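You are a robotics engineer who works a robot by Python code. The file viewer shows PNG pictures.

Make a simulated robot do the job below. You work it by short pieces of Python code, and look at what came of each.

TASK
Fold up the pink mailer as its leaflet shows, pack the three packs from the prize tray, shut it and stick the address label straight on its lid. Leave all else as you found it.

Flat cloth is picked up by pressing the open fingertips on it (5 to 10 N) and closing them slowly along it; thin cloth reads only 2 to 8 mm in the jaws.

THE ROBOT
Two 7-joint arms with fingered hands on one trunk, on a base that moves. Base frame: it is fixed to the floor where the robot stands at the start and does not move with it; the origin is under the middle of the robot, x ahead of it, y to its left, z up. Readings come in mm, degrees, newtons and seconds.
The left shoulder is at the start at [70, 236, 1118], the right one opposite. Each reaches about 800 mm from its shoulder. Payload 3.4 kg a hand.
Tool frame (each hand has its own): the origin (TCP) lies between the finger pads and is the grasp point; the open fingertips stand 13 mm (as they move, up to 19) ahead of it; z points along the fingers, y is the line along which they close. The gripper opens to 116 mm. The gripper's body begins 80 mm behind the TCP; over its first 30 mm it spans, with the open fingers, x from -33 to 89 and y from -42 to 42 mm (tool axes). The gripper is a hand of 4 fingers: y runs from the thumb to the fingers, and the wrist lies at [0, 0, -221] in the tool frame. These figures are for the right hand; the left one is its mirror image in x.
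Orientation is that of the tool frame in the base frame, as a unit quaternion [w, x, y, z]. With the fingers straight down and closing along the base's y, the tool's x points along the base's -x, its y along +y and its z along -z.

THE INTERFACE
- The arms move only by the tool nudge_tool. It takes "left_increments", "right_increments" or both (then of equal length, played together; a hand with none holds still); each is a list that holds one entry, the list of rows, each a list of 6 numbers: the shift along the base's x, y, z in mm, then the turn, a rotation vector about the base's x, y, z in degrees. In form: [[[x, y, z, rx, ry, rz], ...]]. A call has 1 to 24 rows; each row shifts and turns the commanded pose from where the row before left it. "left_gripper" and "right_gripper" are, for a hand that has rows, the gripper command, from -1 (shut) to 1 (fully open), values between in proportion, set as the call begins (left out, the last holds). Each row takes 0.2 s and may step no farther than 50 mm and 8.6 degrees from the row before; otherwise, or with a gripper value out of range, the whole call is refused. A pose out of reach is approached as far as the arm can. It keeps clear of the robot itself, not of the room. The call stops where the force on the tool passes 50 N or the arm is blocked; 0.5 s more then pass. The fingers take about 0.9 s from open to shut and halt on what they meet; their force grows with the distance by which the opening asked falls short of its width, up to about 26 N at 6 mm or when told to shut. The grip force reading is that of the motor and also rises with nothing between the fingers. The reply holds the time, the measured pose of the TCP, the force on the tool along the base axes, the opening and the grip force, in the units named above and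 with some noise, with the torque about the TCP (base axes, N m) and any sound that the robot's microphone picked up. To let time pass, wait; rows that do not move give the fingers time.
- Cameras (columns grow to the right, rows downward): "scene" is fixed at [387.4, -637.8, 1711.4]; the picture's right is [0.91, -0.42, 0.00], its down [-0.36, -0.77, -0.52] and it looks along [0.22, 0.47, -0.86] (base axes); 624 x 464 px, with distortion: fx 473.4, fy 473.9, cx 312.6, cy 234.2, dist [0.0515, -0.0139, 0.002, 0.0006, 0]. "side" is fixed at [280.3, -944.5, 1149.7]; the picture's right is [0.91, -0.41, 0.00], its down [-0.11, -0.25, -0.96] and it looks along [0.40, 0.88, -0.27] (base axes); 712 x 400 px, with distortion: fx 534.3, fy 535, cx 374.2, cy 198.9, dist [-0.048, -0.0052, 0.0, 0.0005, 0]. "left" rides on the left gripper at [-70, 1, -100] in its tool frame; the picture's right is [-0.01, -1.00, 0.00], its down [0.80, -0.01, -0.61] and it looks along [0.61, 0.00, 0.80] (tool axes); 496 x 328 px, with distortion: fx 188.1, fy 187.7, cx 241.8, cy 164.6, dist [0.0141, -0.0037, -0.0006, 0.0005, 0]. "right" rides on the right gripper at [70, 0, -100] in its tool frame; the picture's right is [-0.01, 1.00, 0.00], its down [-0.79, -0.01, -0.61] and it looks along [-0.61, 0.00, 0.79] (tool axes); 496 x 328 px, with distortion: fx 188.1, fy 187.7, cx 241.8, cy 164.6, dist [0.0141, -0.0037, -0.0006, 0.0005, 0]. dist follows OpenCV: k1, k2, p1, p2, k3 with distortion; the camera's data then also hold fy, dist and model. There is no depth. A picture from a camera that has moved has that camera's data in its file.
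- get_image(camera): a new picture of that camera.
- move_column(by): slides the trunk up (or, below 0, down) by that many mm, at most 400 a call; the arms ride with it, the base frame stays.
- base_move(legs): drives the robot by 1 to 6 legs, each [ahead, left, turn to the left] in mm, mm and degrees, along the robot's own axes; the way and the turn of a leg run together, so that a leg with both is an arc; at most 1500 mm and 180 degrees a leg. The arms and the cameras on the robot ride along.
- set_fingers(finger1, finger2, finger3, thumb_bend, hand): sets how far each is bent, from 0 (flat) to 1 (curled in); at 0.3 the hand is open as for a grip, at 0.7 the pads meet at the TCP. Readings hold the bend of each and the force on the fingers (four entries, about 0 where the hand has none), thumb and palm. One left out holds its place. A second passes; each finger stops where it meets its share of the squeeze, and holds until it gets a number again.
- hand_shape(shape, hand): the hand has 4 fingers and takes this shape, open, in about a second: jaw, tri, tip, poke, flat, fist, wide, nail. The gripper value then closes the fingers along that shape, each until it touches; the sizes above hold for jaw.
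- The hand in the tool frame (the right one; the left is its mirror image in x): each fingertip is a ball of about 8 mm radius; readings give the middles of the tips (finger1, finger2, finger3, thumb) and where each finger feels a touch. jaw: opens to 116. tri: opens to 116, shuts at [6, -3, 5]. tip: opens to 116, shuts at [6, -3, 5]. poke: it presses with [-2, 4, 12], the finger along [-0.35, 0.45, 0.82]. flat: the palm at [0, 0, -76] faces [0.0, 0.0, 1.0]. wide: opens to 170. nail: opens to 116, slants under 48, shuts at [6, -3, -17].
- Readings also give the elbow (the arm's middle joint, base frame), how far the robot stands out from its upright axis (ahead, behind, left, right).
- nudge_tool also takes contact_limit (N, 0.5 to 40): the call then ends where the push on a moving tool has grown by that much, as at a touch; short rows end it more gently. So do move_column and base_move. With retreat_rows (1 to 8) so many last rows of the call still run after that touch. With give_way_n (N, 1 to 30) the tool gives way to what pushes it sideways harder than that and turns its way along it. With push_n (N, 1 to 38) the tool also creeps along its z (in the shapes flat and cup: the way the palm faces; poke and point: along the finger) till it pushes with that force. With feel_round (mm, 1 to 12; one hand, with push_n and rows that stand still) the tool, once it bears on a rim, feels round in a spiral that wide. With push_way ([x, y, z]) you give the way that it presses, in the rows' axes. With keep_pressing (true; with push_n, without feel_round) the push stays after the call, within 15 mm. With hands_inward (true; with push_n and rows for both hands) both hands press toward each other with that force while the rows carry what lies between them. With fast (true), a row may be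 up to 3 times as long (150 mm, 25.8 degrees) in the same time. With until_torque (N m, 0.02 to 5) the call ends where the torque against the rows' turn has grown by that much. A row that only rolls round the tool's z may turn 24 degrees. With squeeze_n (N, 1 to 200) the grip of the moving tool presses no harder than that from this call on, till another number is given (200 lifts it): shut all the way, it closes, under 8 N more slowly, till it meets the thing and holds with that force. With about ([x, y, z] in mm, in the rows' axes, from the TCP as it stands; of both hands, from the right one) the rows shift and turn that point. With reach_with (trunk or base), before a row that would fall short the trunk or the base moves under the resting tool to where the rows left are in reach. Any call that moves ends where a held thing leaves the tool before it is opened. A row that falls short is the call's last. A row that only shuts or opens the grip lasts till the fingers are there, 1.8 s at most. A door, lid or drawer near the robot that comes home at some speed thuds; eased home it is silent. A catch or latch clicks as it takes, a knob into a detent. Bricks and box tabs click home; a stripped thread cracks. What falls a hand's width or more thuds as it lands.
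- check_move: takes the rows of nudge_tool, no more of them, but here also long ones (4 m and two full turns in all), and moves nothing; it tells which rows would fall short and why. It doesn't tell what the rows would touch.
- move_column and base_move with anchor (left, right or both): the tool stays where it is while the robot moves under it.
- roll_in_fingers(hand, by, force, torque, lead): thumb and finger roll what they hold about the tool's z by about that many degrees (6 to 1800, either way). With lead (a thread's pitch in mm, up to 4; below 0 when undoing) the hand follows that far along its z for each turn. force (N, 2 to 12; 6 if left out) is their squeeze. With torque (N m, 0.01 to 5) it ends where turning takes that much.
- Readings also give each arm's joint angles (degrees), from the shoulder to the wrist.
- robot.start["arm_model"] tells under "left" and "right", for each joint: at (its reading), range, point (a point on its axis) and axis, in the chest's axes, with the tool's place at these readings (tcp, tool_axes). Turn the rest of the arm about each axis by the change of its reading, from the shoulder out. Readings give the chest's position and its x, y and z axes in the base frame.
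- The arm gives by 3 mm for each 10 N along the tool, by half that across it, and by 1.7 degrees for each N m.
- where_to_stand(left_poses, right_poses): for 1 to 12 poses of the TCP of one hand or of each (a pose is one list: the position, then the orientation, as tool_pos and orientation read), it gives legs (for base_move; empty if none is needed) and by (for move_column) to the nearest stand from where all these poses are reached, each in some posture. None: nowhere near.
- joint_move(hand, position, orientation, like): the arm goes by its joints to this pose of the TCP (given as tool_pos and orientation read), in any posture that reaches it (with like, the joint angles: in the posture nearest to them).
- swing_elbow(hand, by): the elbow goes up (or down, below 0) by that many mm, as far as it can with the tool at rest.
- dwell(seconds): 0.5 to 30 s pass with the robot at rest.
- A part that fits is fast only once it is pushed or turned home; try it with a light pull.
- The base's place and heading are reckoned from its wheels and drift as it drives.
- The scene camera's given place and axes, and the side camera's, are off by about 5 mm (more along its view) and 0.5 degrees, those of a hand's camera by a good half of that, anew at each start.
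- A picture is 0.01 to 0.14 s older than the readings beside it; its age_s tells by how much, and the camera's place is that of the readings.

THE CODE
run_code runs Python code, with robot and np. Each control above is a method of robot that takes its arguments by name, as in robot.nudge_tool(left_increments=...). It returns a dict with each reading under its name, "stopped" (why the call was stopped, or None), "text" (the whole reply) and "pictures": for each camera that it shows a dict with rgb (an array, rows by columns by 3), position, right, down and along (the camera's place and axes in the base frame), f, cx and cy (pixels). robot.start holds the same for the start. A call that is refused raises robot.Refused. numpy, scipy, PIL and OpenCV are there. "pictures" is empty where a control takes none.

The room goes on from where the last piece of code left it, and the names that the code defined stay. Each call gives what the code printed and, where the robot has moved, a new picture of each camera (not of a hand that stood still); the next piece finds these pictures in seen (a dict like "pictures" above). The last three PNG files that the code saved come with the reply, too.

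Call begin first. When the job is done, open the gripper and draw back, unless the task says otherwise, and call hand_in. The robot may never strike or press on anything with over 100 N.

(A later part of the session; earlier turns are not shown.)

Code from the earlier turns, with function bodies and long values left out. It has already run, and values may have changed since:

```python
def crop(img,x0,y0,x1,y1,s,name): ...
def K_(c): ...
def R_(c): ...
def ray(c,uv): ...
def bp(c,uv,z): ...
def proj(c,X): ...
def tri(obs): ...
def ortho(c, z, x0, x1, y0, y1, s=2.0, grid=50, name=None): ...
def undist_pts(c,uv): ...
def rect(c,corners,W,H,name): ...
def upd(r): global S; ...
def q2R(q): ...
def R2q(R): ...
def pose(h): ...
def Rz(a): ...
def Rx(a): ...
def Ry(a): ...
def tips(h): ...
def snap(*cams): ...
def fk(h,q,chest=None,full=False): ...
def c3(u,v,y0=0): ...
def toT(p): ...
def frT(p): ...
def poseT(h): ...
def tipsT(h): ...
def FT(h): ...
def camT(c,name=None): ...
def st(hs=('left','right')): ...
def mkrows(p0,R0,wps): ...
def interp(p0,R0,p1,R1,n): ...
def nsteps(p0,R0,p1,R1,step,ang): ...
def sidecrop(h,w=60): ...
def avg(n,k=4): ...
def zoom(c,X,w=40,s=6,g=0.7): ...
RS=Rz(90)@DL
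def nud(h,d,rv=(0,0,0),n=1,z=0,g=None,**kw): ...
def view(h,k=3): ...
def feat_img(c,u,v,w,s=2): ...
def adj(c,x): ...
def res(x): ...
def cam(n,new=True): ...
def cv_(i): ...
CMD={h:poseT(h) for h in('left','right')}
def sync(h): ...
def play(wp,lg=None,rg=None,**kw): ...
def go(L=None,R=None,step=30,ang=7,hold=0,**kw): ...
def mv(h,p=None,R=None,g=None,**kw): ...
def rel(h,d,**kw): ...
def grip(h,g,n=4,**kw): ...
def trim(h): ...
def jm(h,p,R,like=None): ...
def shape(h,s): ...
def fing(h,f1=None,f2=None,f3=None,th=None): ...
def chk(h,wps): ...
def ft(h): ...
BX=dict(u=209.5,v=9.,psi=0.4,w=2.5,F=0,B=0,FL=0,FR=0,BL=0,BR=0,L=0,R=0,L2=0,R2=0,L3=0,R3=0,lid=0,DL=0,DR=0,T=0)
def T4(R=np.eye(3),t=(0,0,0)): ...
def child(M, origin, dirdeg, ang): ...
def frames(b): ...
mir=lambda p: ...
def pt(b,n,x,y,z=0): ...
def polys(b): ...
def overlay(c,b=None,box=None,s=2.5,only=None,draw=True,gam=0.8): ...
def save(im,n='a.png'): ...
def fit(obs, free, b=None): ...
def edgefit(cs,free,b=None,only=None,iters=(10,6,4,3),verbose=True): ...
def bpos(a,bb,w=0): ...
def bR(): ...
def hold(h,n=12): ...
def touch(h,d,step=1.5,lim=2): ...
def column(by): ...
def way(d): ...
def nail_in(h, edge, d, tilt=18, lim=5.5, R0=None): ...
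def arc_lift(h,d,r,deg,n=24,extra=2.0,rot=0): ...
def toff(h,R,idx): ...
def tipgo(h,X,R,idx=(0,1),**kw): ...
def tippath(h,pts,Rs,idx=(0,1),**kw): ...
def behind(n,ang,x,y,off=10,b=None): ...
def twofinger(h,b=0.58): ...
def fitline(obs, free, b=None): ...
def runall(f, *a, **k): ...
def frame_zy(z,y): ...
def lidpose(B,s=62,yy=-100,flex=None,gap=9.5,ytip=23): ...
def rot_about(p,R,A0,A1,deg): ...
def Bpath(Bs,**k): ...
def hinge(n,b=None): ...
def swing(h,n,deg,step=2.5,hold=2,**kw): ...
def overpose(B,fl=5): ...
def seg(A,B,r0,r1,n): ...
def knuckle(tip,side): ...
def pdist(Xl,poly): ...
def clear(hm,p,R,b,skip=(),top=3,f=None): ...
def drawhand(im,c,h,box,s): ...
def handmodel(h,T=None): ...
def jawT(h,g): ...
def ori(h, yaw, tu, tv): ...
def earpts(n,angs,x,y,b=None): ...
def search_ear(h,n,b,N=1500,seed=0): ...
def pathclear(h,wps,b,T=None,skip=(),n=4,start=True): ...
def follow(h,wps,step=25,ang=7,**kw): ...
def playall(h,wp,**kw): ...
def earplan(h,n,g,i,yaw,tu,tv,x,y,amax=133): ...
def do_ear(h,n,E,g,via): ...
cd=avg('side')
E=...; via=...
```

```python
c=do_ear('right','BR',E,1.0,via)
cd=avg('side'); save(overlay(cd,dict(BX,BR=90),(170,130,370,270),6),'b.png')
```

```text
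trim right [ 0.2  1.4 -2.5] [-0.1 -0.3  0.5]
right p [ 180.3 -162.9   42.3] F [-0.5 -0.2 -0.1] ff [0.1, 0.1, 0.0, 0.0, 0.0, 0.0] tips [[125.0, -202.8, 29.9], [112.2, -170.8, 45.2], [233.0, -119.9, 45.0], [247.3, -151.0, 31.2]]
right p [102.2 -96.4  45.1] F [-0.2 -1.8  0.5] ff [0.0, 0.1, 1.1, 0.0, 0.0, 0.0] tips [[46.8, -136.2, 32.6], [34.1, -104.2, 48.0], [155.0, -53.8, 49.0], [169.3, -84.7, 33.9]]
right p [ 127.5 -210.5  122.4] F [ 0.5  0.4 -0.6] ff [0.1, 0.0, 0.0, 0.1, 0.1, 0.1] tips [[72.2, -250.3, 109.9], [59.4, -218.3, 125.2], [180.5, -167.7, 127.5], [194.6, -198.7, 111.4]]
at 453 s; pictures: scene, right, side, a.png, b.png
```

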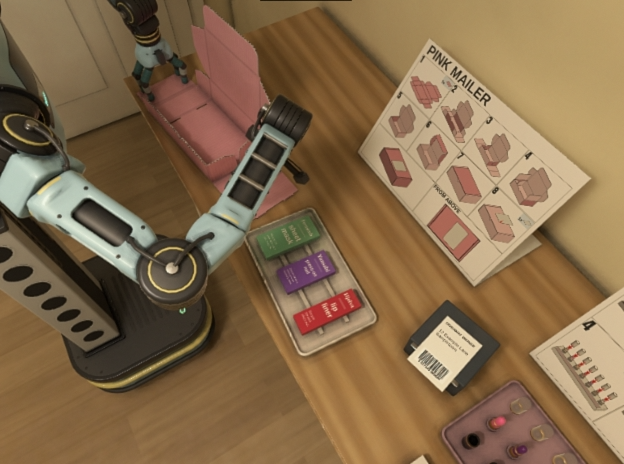

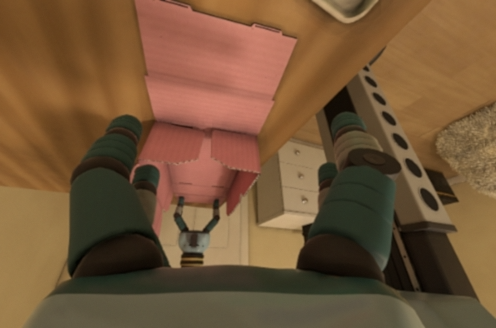

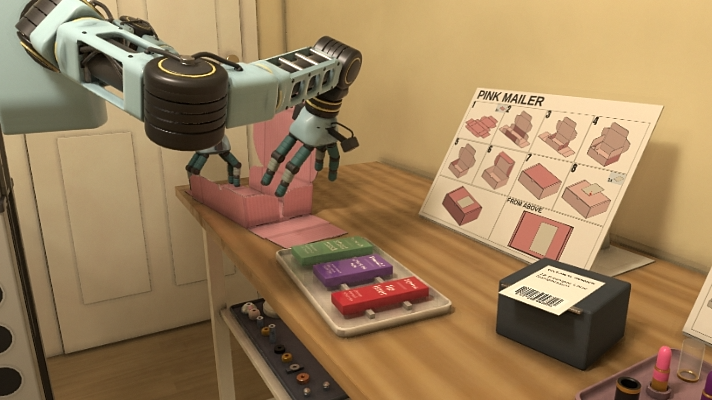

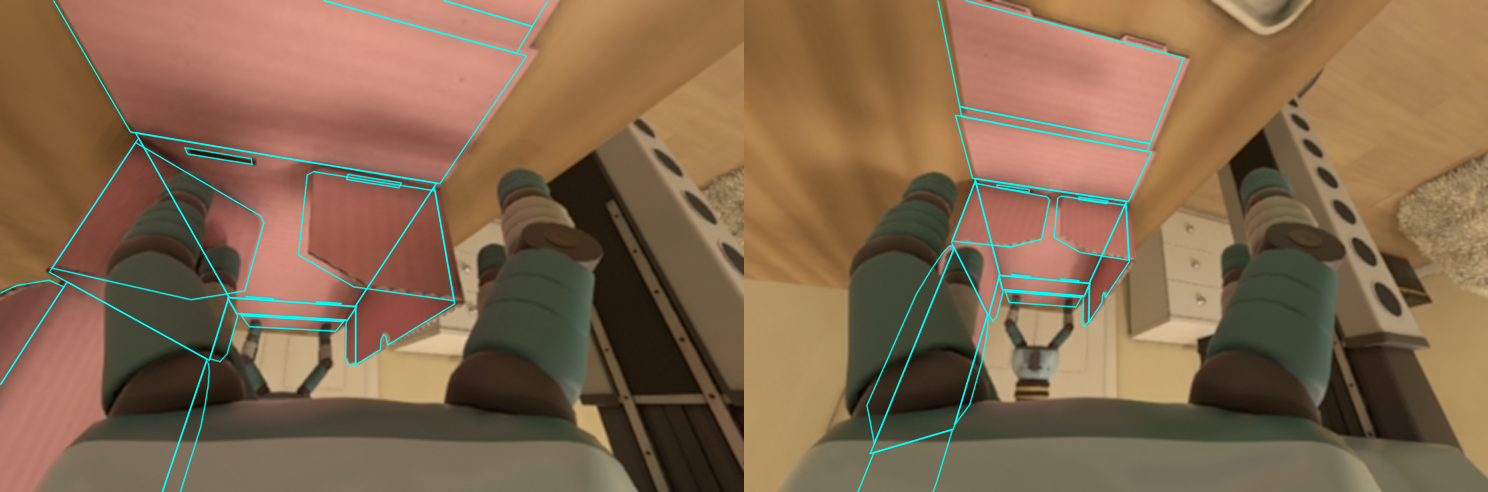

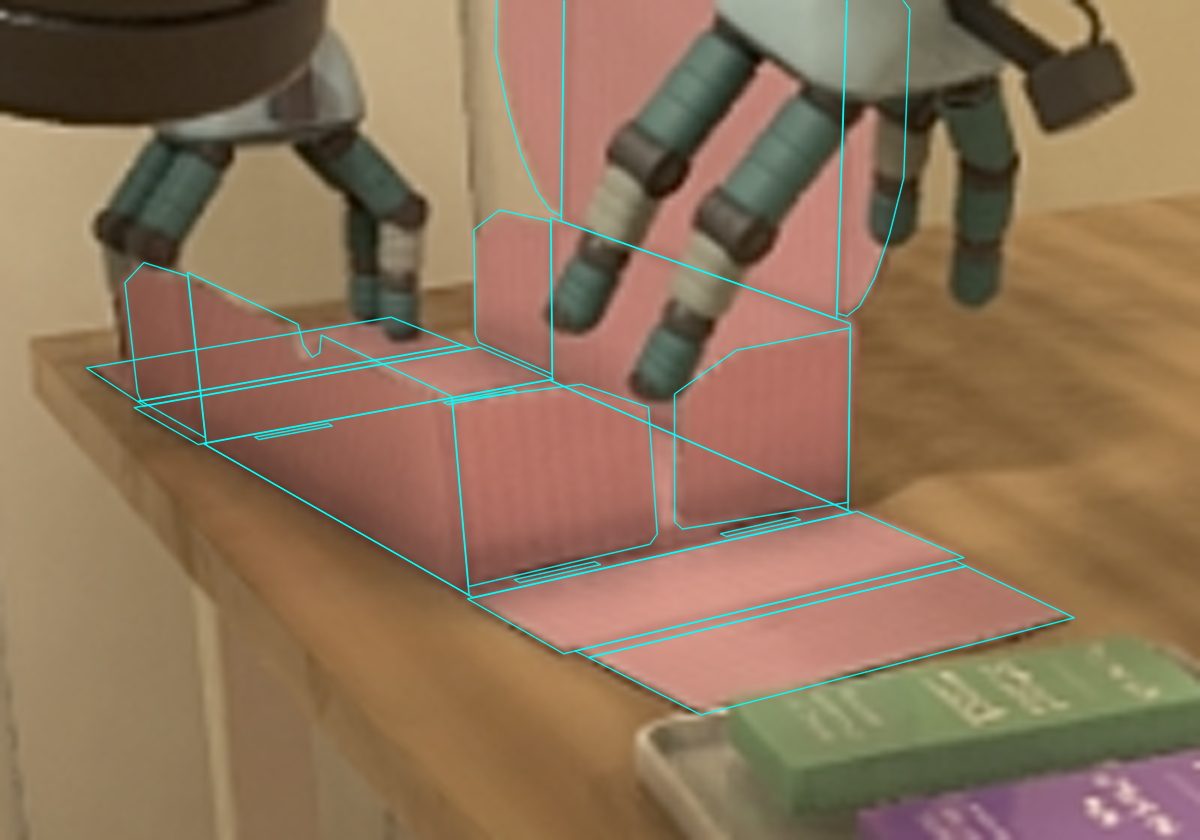

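```python
BX['BR']=88
def release(h,dz=30):
    sync(h); runall(mv,h,CMD[h][0]+[0,0,dz],step=10); trim(h)
def press(h,p,R,n=16):
    mv(h,np.r_[p[:2],42],R,step=15); mv(h,np.r_[p[:2],18],R,step=8,hold=1); play({h:[CMD[h]]*7},push_n=n,keep_pressing=True); ft(h)
pR=bpos(-3,-200,0); Rr=bR()@RS
print(pathclear('right',[(pR+[0,0,110],Rr),(pR+[0,0,18],Rr)],BX,jawT('right',0.55)))
mv('right',pR+[0,0,110],Rr,g=0.55); trim('right'); press('right',pR,Rr)
release('left',35); mv('left',bpos(0,235,120))
EF=earplan('left','FL',0.4,1,2,12,-34,49,42)
EB=earplan('left','BL',1.0,2,85,-2,-24,52,43); p,R=EB['P'](-14); side=bR()@[0,1,0]
EB['pre']=[(p+side*45+[0,0,45],R),(p,R)]; p,R=EB['P'](55); EB['out']=[(p+side*25+[0,0,15],R),(p+side*50+[0,0,80],R)]
viaF=[(bpos(-20,225,140),ori('left',40,5,-20))]; viaB=[(bpos(0,235,150),ori('left',45,3,-28))]
for n,E,via,b in(('FL',EF,viaF,BX),('BL',EB,viaB,dict(BX,FL=90))):
    print(n,pathclear('left',via+E['pre'],b,E['T']),pathclear('left',[E['back'][-1]]+E['out'],dict(b,**{n:90}),E['T'],start=False))
    i=1 if n=='FL' else 2
    print([clear(handmodel('left',E['T']),*E['P'](a),dict(b,**{n:max(a,0)}),skip=[('tip%d'%i,n),('dist%d'%i,n)],top=1)[0] for a in range(-10,140,20)])
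    print(chk('left',via+E['pre']+E['arc'][::5]+E['out'])[:200])
```

```text
[(12.8, 'prox2', 'DR'), (2.5, 'tip0', 'R3')]
trim right [ 0.5 -0.8 -0.5] [ 0.2  0.  -0.2]
right p [ 141.2 -173.    16. ] F [-0.4 -2.  16.9] ff [4.2, 5.9, 3.6, 0.1, 3.4, 0.0] tips [[90.9, -200.5, 12.1], [85.0, -161.6, 11.1], [191.1, -146.8, 10.7], [196.5, -183.6, 12.4]]
  STOP: stopped in row 3 (left hand): the held thing left the tool; the commanded pose is now the measured one
trim left [-0.7  0.7  0. ] [0. 0. 0.]
FL [(45.7, 'prox2', 'DL'), (34.0, 'tip1', 'FL'), (6.4, 'dist0', 'FL')] [(20.7, 'tip0', 'FL'), (23.9, 'tip1', 'FL')]
[(9.7, 'dist0', 'FL'), (16.2, 'dist0', 'FL'), (10.9, 'dist0', 'FL'), (6.3, 'dist0', 'FL'), (5.8, 'tip0', 'FL'), (8.6, 'tip0', 'FL'), (15.5, 'tip0', 'FL'), (22.8, 'cam', 'DL')]
left hand would fall short: row 2, 3, 4 (row 2: joint 4 at its end (1 is at the shoulder); short by 75.0 mm and 24.0 degrees; another posture of the arm reaches the last pose; with reach_with the robo
BL [(33.5, 'tip2', 'DL'), (22.4, 'tip2', 'DL'), (10.6, 'dist2', 'BL')] [(21.6, 'tip3', 'L'), (25.3, 'tip3', 'L2'), (47.9, 'dist2', 'DL')]
[(17.9, 'tip0', 'L3'), (18.5, 'tip3', 'BL'), (19.9, 'tip0', 'L3'), (21.2, 'tip3', 'L2'), (21.9, 'tip3', 'L'), (20.6, 'tip2', 'FL'), (19.2, 'dist2', 'FL'), (13.5, 'dist1', 'F')]
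every row is in reach
left fingertips at the last pose, as now bent (base frame): [[374.0, 433.0, 911.0], [373.0, 399.0, 926.0], [478.0, 400.0, 927.0], [478.0, 434.0, 911.0]]
at 464 s; pictures: scene, right, left, side
```

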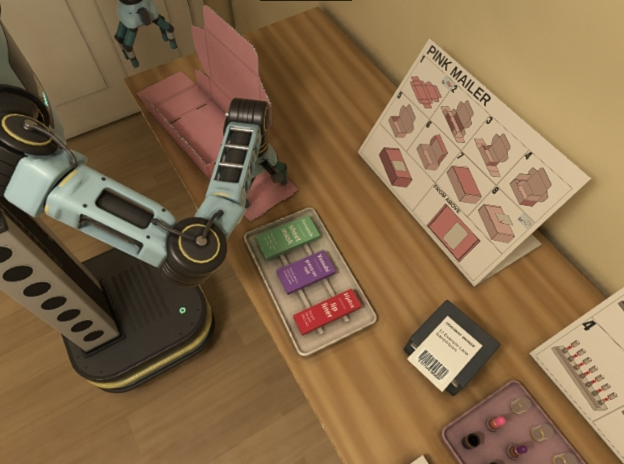

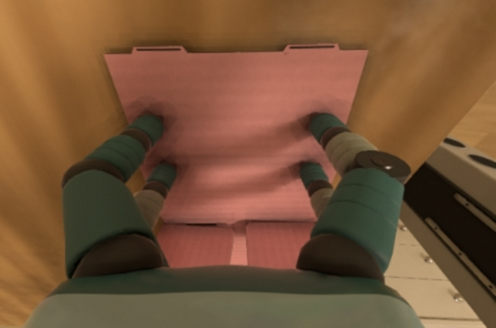

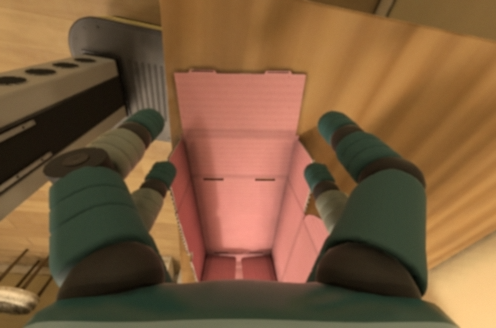

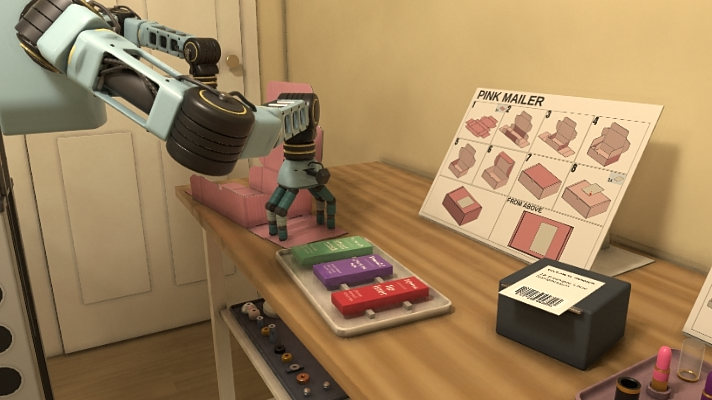

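```python
column(120); st()
print(chk('left',viaF+EF['pre']+EF['arc'][::5]+EF['out'])[:200])
```

```text
chest w [-291.5   31.6  494.8]
left p [ 74.  258.2 118.9] z [0.01, -0.0, -1.0] y [-0.99, -0.15, -0.01] F [-0.8 -0.2  0. ] w 92.0 ff [0.1, 0.1, 0.1, 0.0, 0.1, 0.0] 
   q [94.9, 58.6, -126.3, 121.7, -106.3, 61.4, 75.5] elb [-59.8 488.4 493.8]
right p [ 140.8 -170.2   15.1] z [0.0, 0.0, -1.0] y [-0.99, -0.15, 0.0] F [-1.9 -2.1 16.5] w 89.1 ff [5.6, 4.5, 6.9, 0.0, 0.2, 0.0] 
   q [38.5, 41.3, -68.2, 90.6, -127.5, 76.1, 37.6] elb [ -75.2 -368.4  327. ]
every row is in reach
left fingertips at the last pose, as now bent (base frame): [[465.0, 340.0, 920.0], [428.0, 334.0, 913.0], [435.0, 247.0, 972.0], [472.0, 253.0, 978.0]]
at 467 s; pictures: scene, side
```

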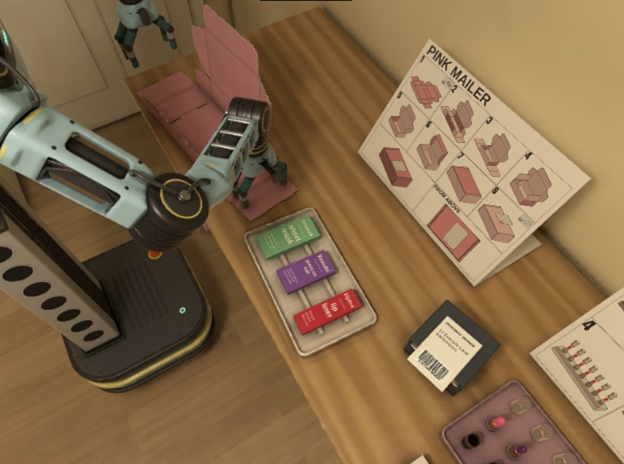

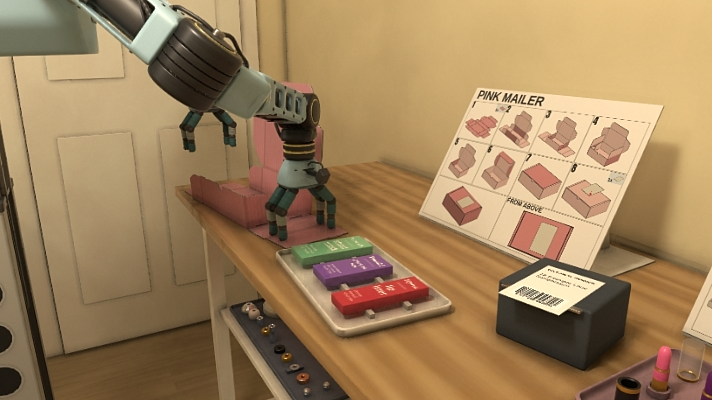

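```python
BX.update(edgefit([avg('scene'),avg('left'),avg('right')],['u','v','psi'],BX,only=['R3','L3']))
EF=earplan('left','FL',0.4,1,2,12,-34,49,42)
c=do_ear('left','FL',EF,0.4,viaF)
cs_=avg('scene'); save(overlay(cs_,dict(BX,FL=90),(120,20,320,230),5),'b.png')
```

```text
edgefit 120 {'u': 111.5, 'v': 27.6, 'psi': 8.8} med 0.38
trim left [ 2.8 -0.8 -0.4] [-0.1  0.   0.1]
left p [  6.2 134.4  80.7] F [-0.3  0.9 -0.3] ff [0.0, 0.0, 0.0, 0.0, 0.0, 0.0] tips [[27.3, 173.3, 52.1], [-10.8, 170.8, 47.1], [-13.2, 89.7, 102.5], [24.6, 93.0, 107.9]]
left p [83.6 72.8 81.2] F [-0.   1.9  0.2] ff [0.1, 1.1, 0.0, 0.0, 0.0, 0.0] tips [[104.6, 111.8, 52.7], [67.0, 109.2, 46.7], [64.2, 28.0, 102.8], [102.0, 31.3, 108.2]]
  STOP: stopped in row 3 (right hand): the held thing left the tool; the commanded pose is now the measured one
left p [ 65.7 133.2 149.7] F [-0.4  0.  -0.3] ff [0.1, 0.1, 0.0, 0.1, 0.0, 0.1] tips [[86.7, 172.1, 121.2], [48.7, 168.7, 116.3], [46.3, 88.4, 171.4], [84.0, 91.7, 176.8]]
at 487 s; pictures: scene, left, side, a.png, b.png
```

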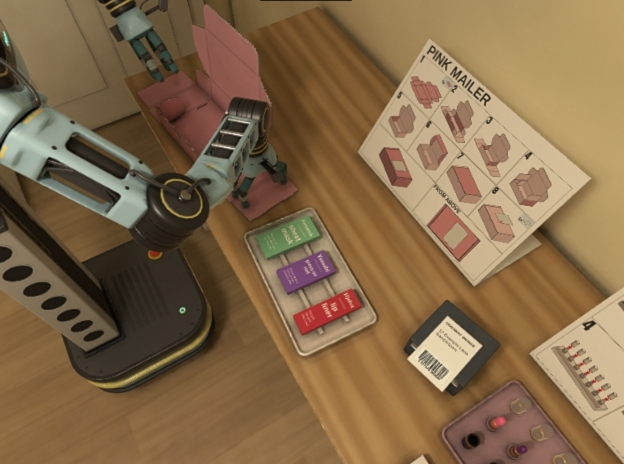

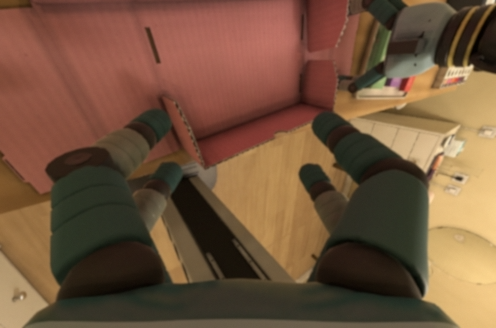

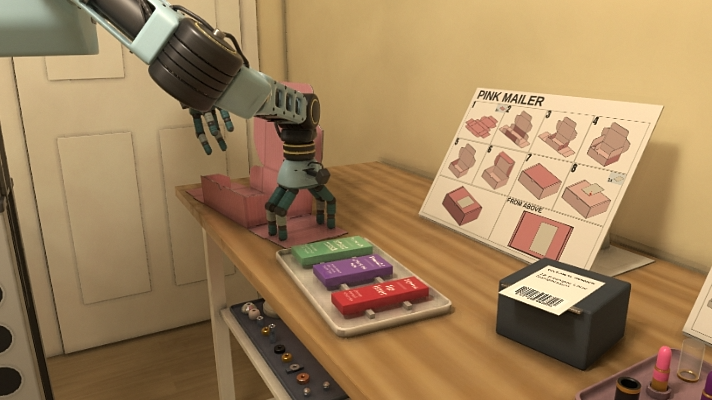

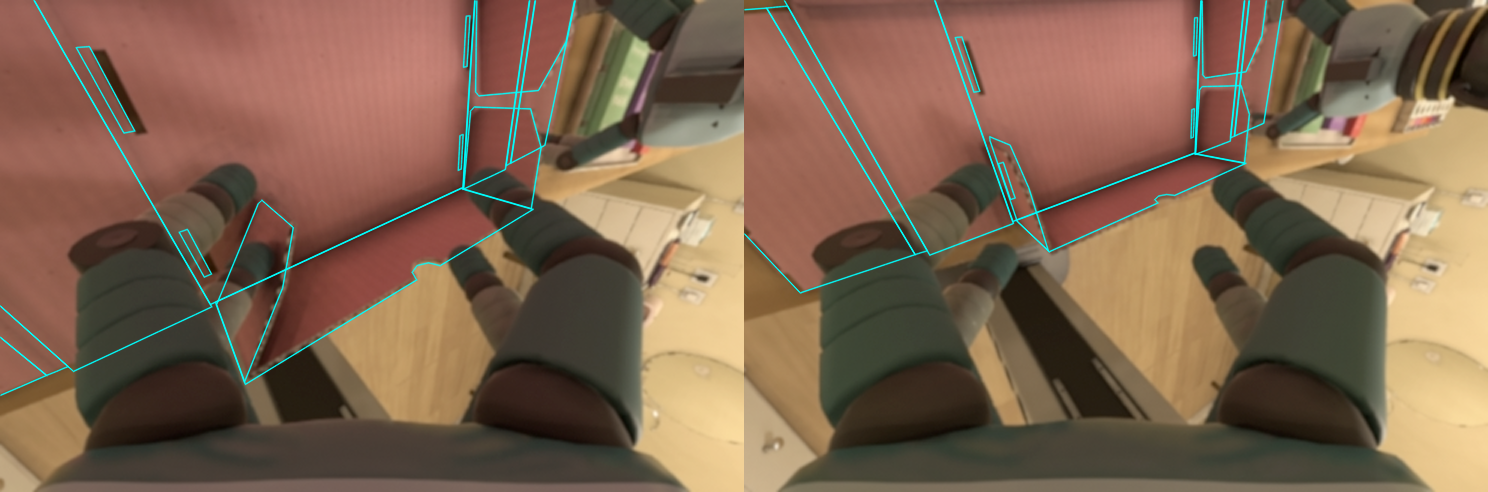

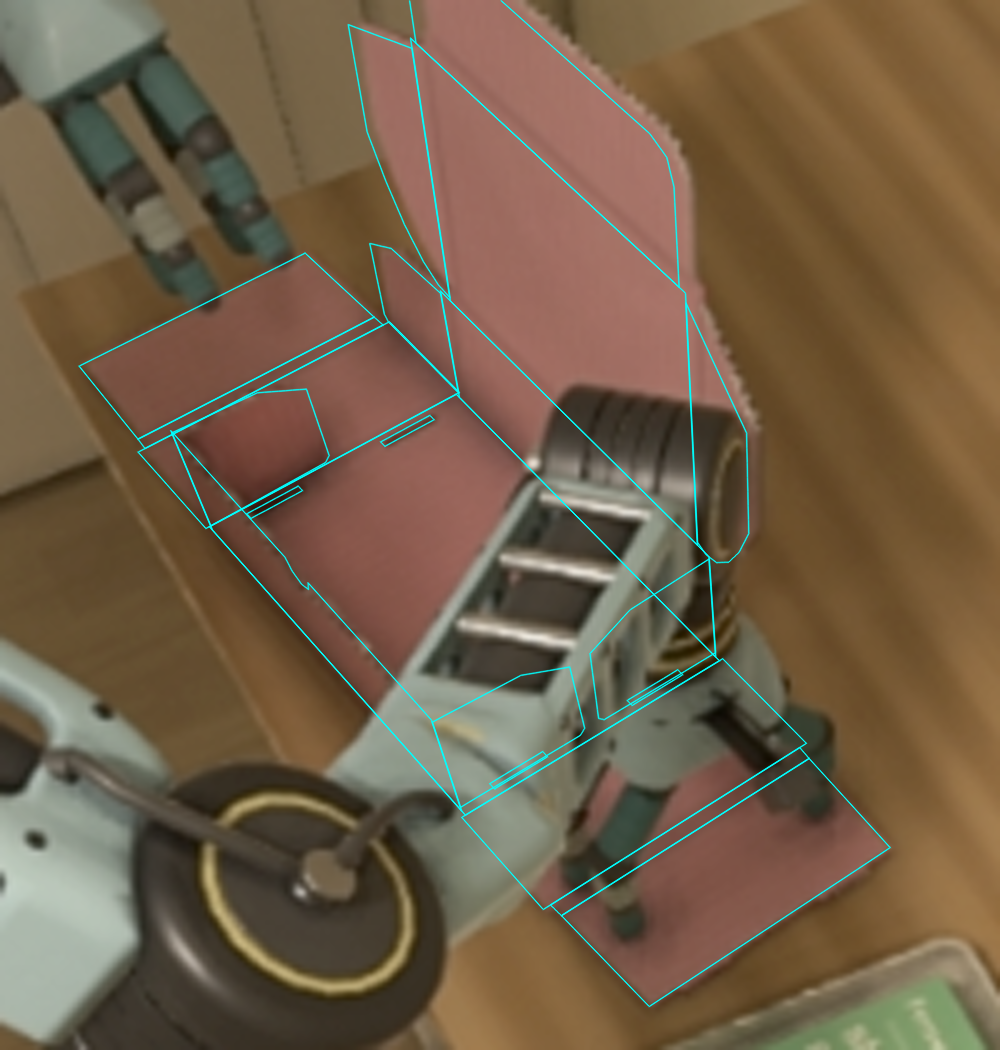

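```python
BX['FL']=88; st('right')
BX.update(edgefit([cs_,avg('side')],['u','v','psi','B','lid'],BX,only=['R3','L3','T','DL','BL']))
EB=earplan('left','BL',1.0,2,85,-2,-24,52,43,amax=135); p,R=EB['P'](-14); side=bR()@[0,1,0]
EB['pre']=[(p+side*45+[0,0,45],R),(p,R)]; p,R=EB['P'](55); EB['out']=[(p+side*25+[0,0,15],R),(p+side*50+[0,0,80],R)]
print(pathclear('left',viaB+EB['pre'],BX,EB['T']))
c=do_ear('left','BL',EB,1.0,viaB)
cs_=avg('scene'); save(overlay(cs_,dict(BX,BL=90),(120,0,320,230),4.5),'b.png')
```

```text
right p [ 142.7 -170.    15.2] z [0.0, 0.0, -1.0] y [-0.99, -0.16, -0.0] F [-0.6  0.4 16.4] w 89.2 ff [4.6, 5.0, 4.6, 0.0, 2.9, 0.0] 
   q [38.8, 41.5, -68.5, 90.8, -127.2, 75.9, 37.6] elb [ -72.1 -367.5  328.8]
edgefit 189 {'u': 113.2, 'v': 26.3, 'psi': 8.7, 'B': 86.8, 'lid': -2.6} med 0.37
[(39.0, 'tip3', 'DL'), (24.0, 'tip2', 'DL'), (10.5, 'dist2', 'BL')]
trim left [-2.7  0.  -0. ] [ 0.2  0.1 -0. ]
left p [122.9 223.6  39.9] F [-0.2  0.   0.2] ff [0.1, 0.0, 0.0, 0.0, 0.1, 0.0] tips [[58.8, 243.9, 27.8], [55.5, 210.0, 43.2], [187.5, 198.9, 42.2], [190.2, 233.6, 27.5]]
left p [ 70.3 137.5  44.4] F [-0.5 -0.1  0.1] ff [0.1, 0.1, 1.0, 0.0, 0.0, 0.0] tips [[6.2, 157.8, 32.4], [2.9, 123.8, 47.7], [134.9, 112.9, 46.7], [137.5, 147.7, 32.0]]
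left p [ 59.6 254.9 124.4] F [ 0.9  0.1 -0.6] ff [0.1, 0.0, 0.1, 0.0, 0.0, 0.1] tips [[-4.4, 275.2, 112.0], [-7.9, 241.3, 127.4], [124.2, 230.2, 127.1], [126.9, 264.9, 112.3]]
at 507 s; pictures: scene, left, side, a.png, b.png
```

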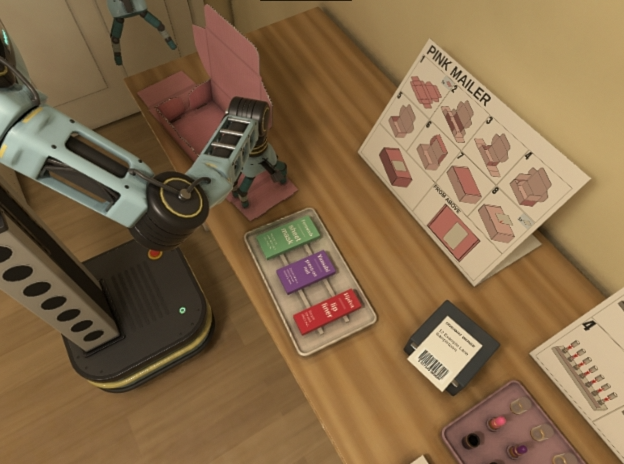

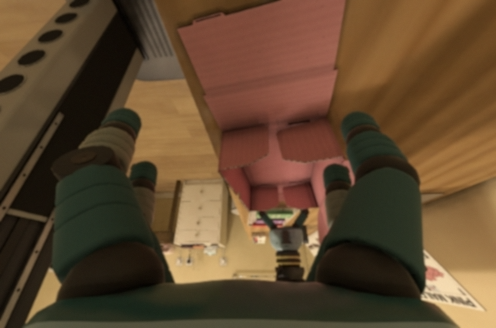

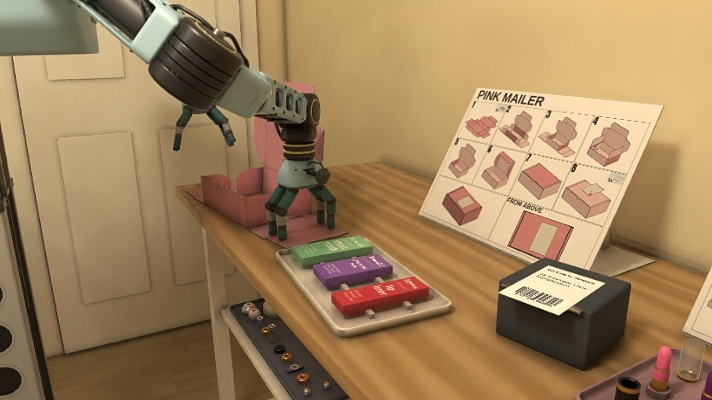

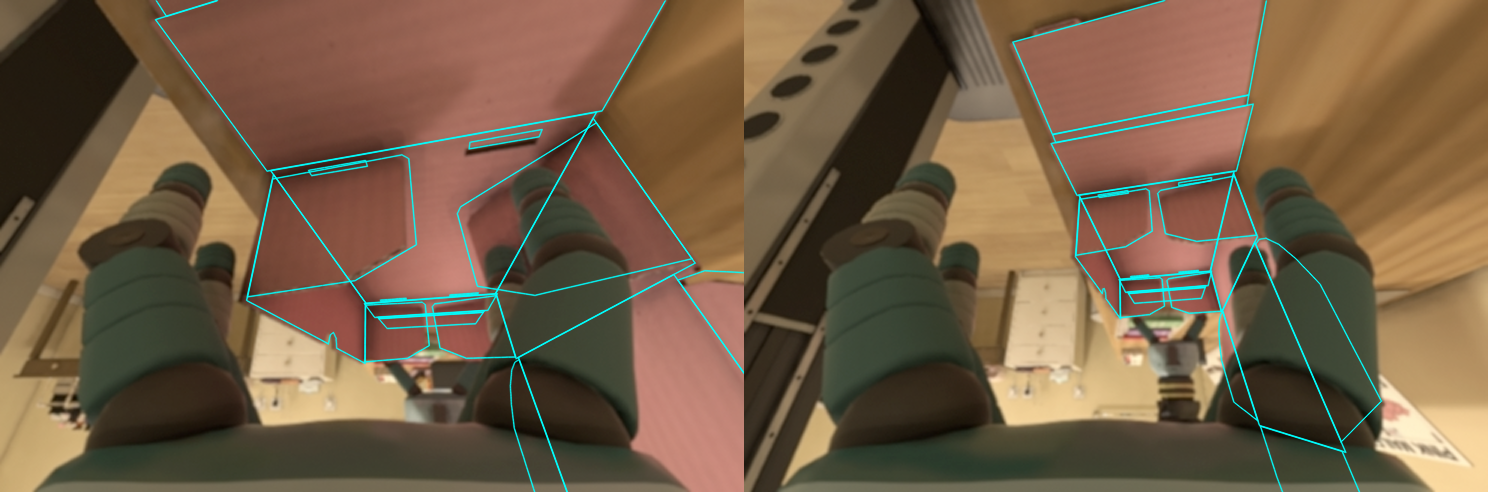

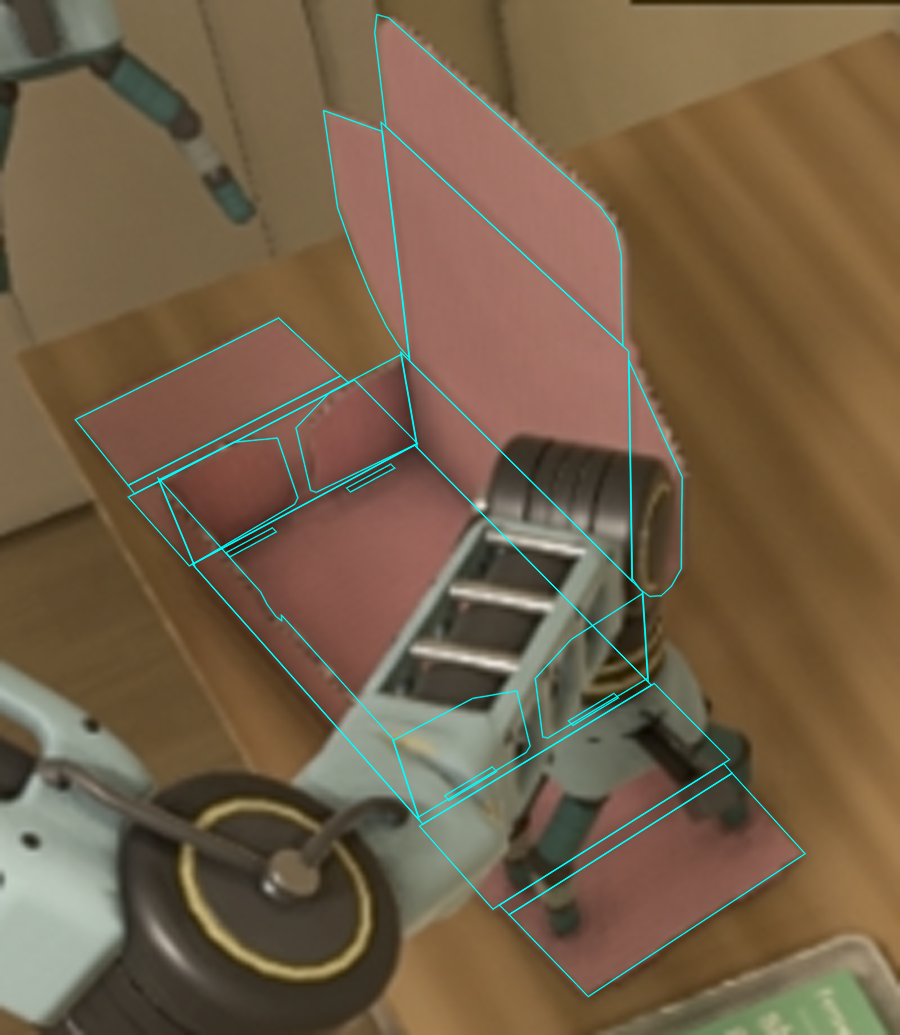

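```python
BX['BL']=88
release('right',35); mv('right',bpos(-15,-200,125))
mv('left',(130,320,150),ori('left',20,0,-25))
BX.update(edgefit([avg('scene'),avg('side'),avg('right')],['u','v','psi','B','lid'],BX,only=['R3','L3','T','DL']))
RP=bR()@RS; pw=pt(BX,'F',50,45,-1)
print(pathclear('right',[(pw+[0,0,70],RP),(pw+[0,0,3],RP)],BX,jawT('right',-0.3)),chk('right',[(pw+[0,0,70],RP),(pw+[0,0,3],RP)])[:100])
mv('right',pw+[0,0,70],RP,g=-0.3); trim('right'); mv('right',pw+[0,0,3],RP,step=10,hold=1); ft('right')
save(overlay(avg('right')))
```

```text
off by right [-1.2 -2.2 -6.2]
trim right [-0.8 -2.5 -6.4] [0. 0. 0.]
edgefit 202 {'u': 113.2, 'v': 25.0, 'psi': 8.8, 'B': 86.8, 'lid': -3.2} med 0.38
[(39.3, 'tip1', 'F'), (19.0, 'tip1', 'F')] every row is in reach
right fingertips at the last pose, as now bent (base frame): [[397.0, 103.0, 8
trim right [ 0.1 -0.6 -0.7] [-0.2 -0.   0.1]
right p [ 45.7 -29.   57.1] F [ 0.1 -0.3 -0.1] ff [0.0, 0.0, 0.1, 0.0, 0.0, 0.1] tips [[21.6, -52.4, 51.9], [15.0, -14.1, 51.7], [70.2, -6.0, 52.8], [75.9, -42.8, 52.8]]
at 518 s; pictures: scene, right, left, side, a.png
```

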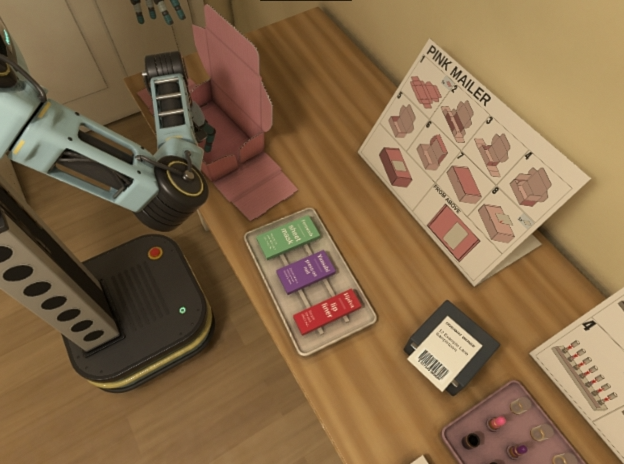

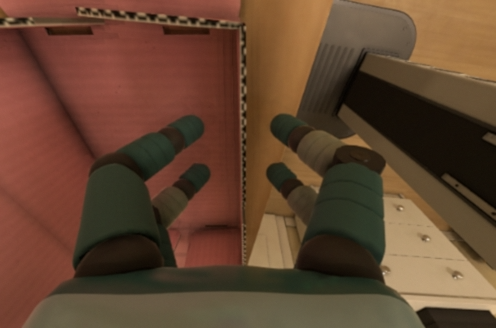

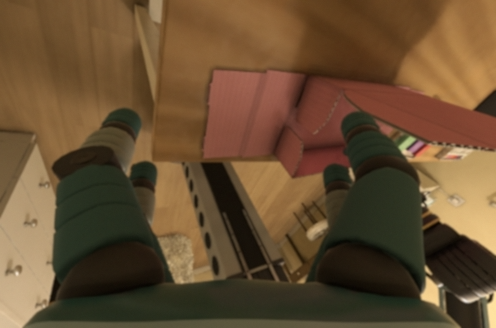

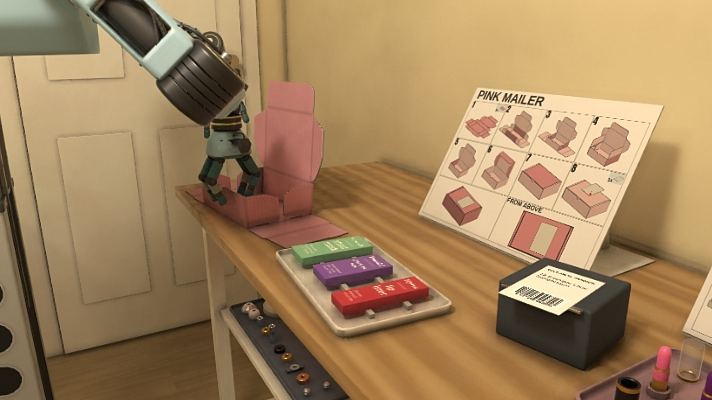

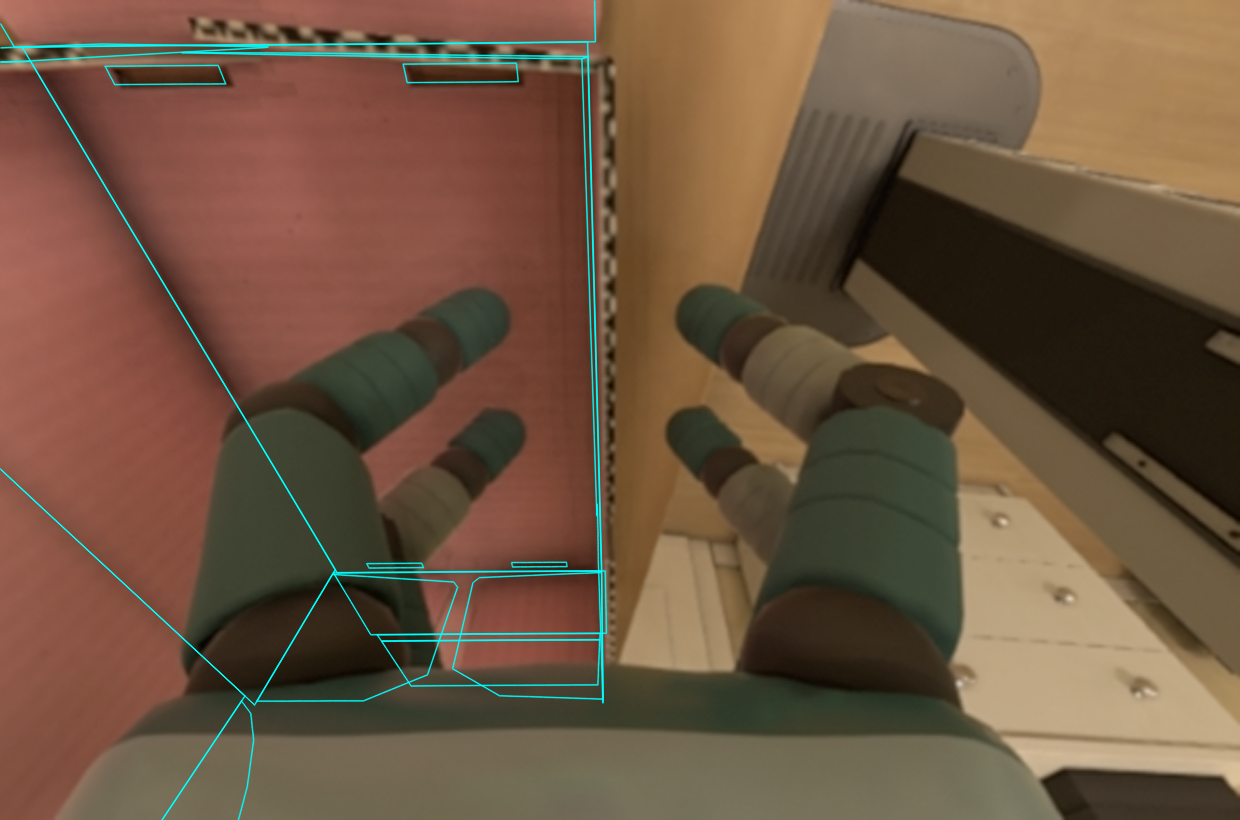

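```python
def boxmove(h,u,v,psi,dz=0):
    M0=frames(BX)['base']; M1=frames(dict(BX,u=u,v=v,psi=psi))['base']; Dm=M1@np.linalg.inv(M0); p,R=CMD[h]
    return Dm[:3,:3]@p+Dm[:3,3]+[0,0,dz],Dm[:3,:3]@R
grip('right',-1,6,squeeze_n=16); ft('right')
rel('right',(0,0,4),step=2)
mv('right',*boxmove('right',160,35,0),step=5,ang=1); BX.update(u=160,v=35,psi=0); ft('right')
pG,RG=CMD['right']; A0=pt(BX,'base',0,-256,-2.5); A1=pt(BX,'base',10,-256,-2.5)
play({'right':[rot_about(pG,RG,A0,A1,a) for a in np.linspace(0.5,8.5,12)]}); ft('right')
cl=avg('left'); cd=avg('side'); save(overlay(cl)); save(overlay(cd,BX,(170,50,420,280),4),'b.png')
```

```text
right p [ 45.7 -29.   57.1] F [ 0.   0.1 -1.1] ff [14.8, 14.2, 13.1, 0.1, 15.9, 0.1] tips [[40.8, -48.3, 52.8], [35.0, -11.4, 53.0], [48.0, -9.2, 52.6], [55.0, -45.6, 53.1]]
right p [ 85.2 -10.1  61.4] F [-0.2 -0.3 -0.2] ff [15.2, 14.0, 13.0, 0.1, 16.1, 0.1] tips [[77.3, -28.4, 57.2], [77.5, 9.0, 57.4], [90.6, 9.1, 56.9], [91.7, -27.9, 57.3]]
right p [ 87.3 -20.7  89.9] F [ 0.1 -0.5 -0.6] ff [16.3, 13.2, 13.2, 0.0, 16.4, 0.0] tips [[79.4, -38.1, 83.0], [79.5, -1.2, 88.7], [92.6, -1.0, 88.2], [91.9, -37.6, 83.4]]
at 528 s; pictures: scene, right, side, a.png, b.png
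```

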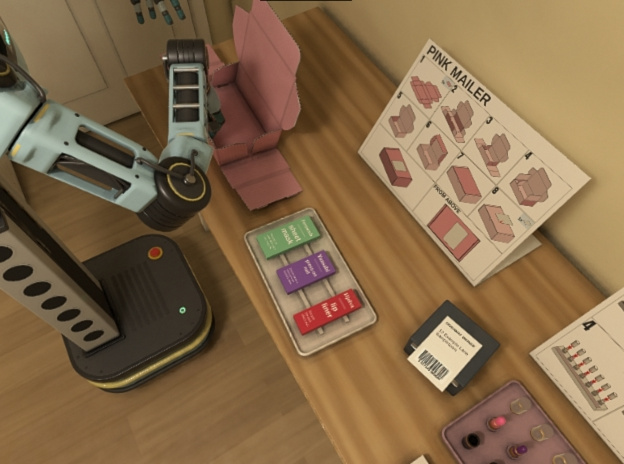

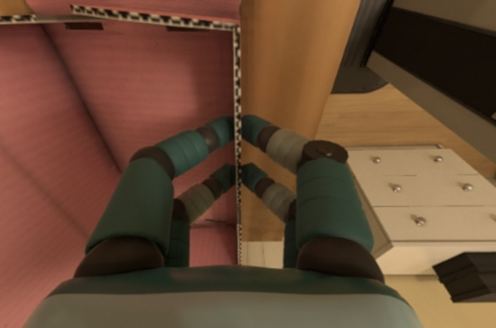

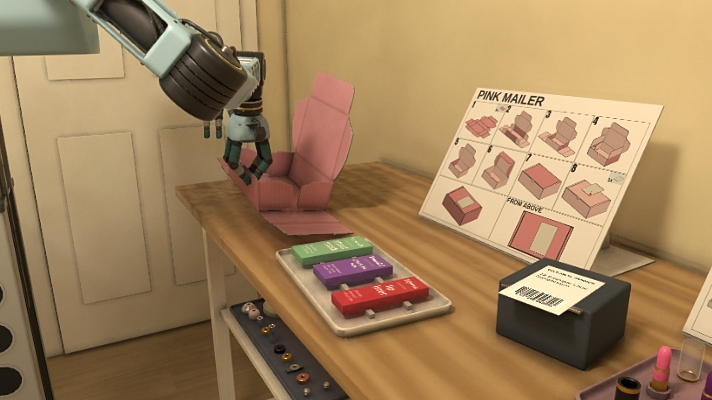

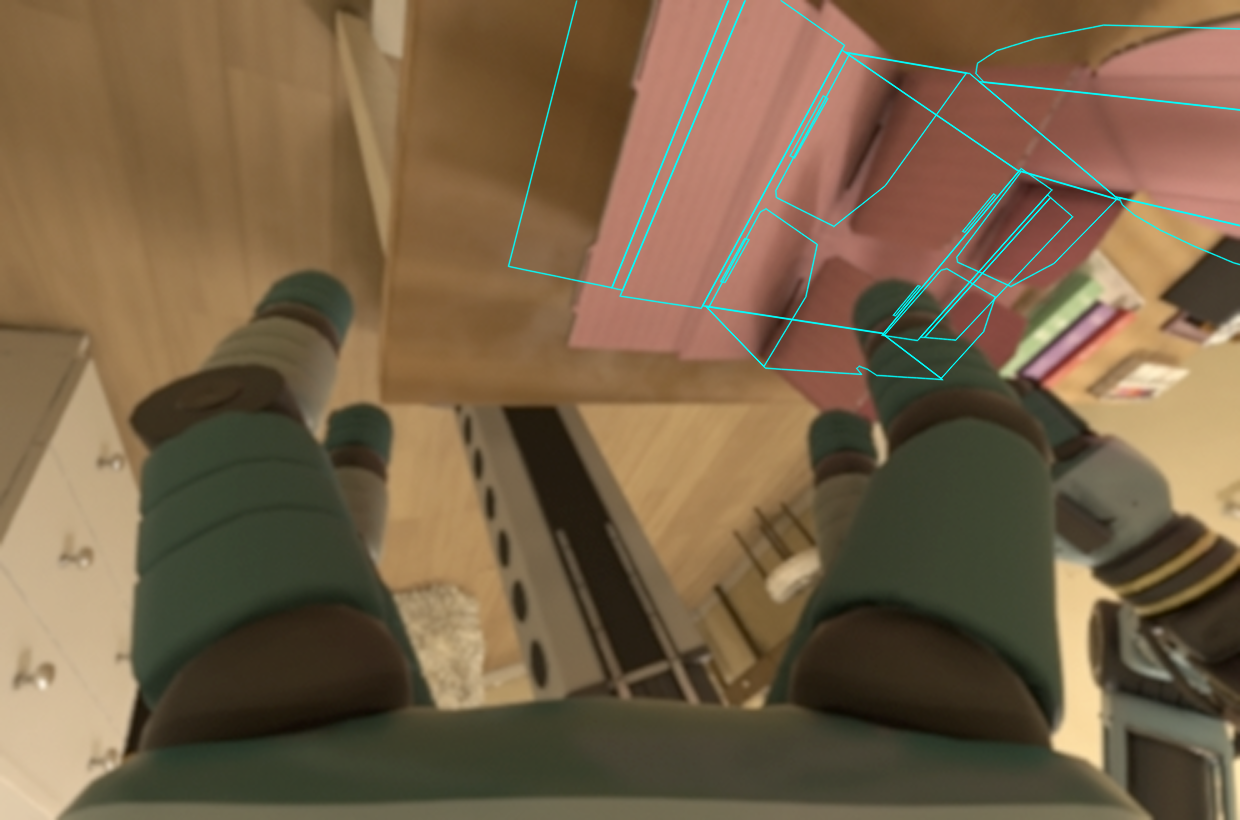

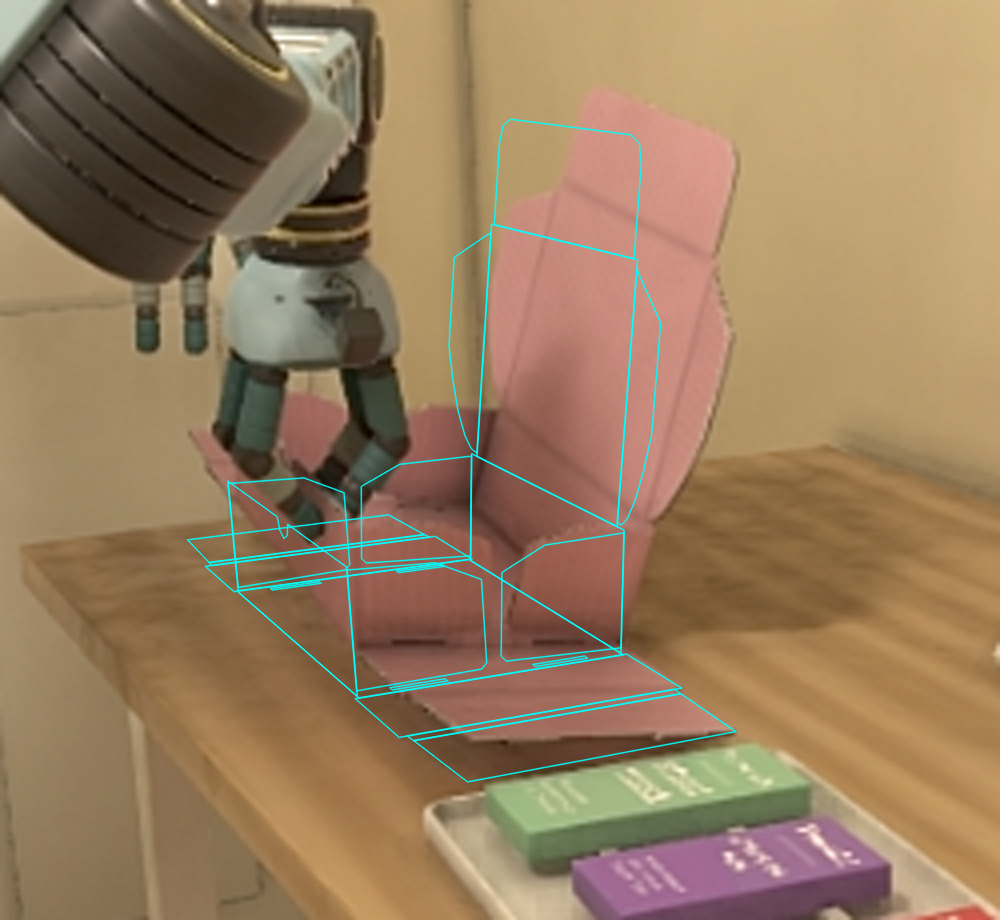

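```python
def hv(h): return 1 if h=='left' else -1
def sideR(h,tilt): return bR()@ori(h,0,0,-hv(h)*tilt)
def pairpose(h,g,pair,a,b,w,tilt):
    T=jawT(h,g); R=sideR(h,tilt); t=T[:2].mean(0) if pair=='A' else T[2:].mean(0)
    return bpos(a,hv(h)*b,w)-R@t,R
gA=0.45
w1=pairpose('left',gA,'A',-15,330,90,48); w2=pairpose('left',gA,'A',-15,330,18,48); w3=pairpose('left',gA,'A',-15,228,18,48)
print(chk('left',[w1,w2,w3])[:150], pathclear('left',[w1,w2,w3],dict(BX,w=45,L=10),jawT('left',gA)))
mv('left',*w1,g=gA); trim('left'); mv('left',*w2,step=15); mv('left',*w3,step=8,contact_limit=2.5); ft('left')
save(overlay(avg('left')))
```

```text
every row is in reach
left fingertips at the last pose, as now bent (base frame): [[534.0, 446.0, 806.0], [496.0, 443.0, 806.0], [504.0, 355.0, 904.0] [(70.5, 'tip0', 'L3'), (10.0, 'tip0', 'table'), (10.0, 'tip0', 'table')]
trim left [ 2.4 -1.1 -0.1] [-0.1 -0.1 -0.1]
left p [144.2 233.8  58.4] F [0.6 0.2 1. ] ff [0.0, 0.0, 0.0, 0.0, 0.0, 0.0] tips [[163.7, 263.4, 18.3], [125.7, 264.4, 18.7], [125.2, 196.2, 91.3], [162.5, 196.3, 92.4]]
at 536 s; pictures: scene, left, side, a.png
```

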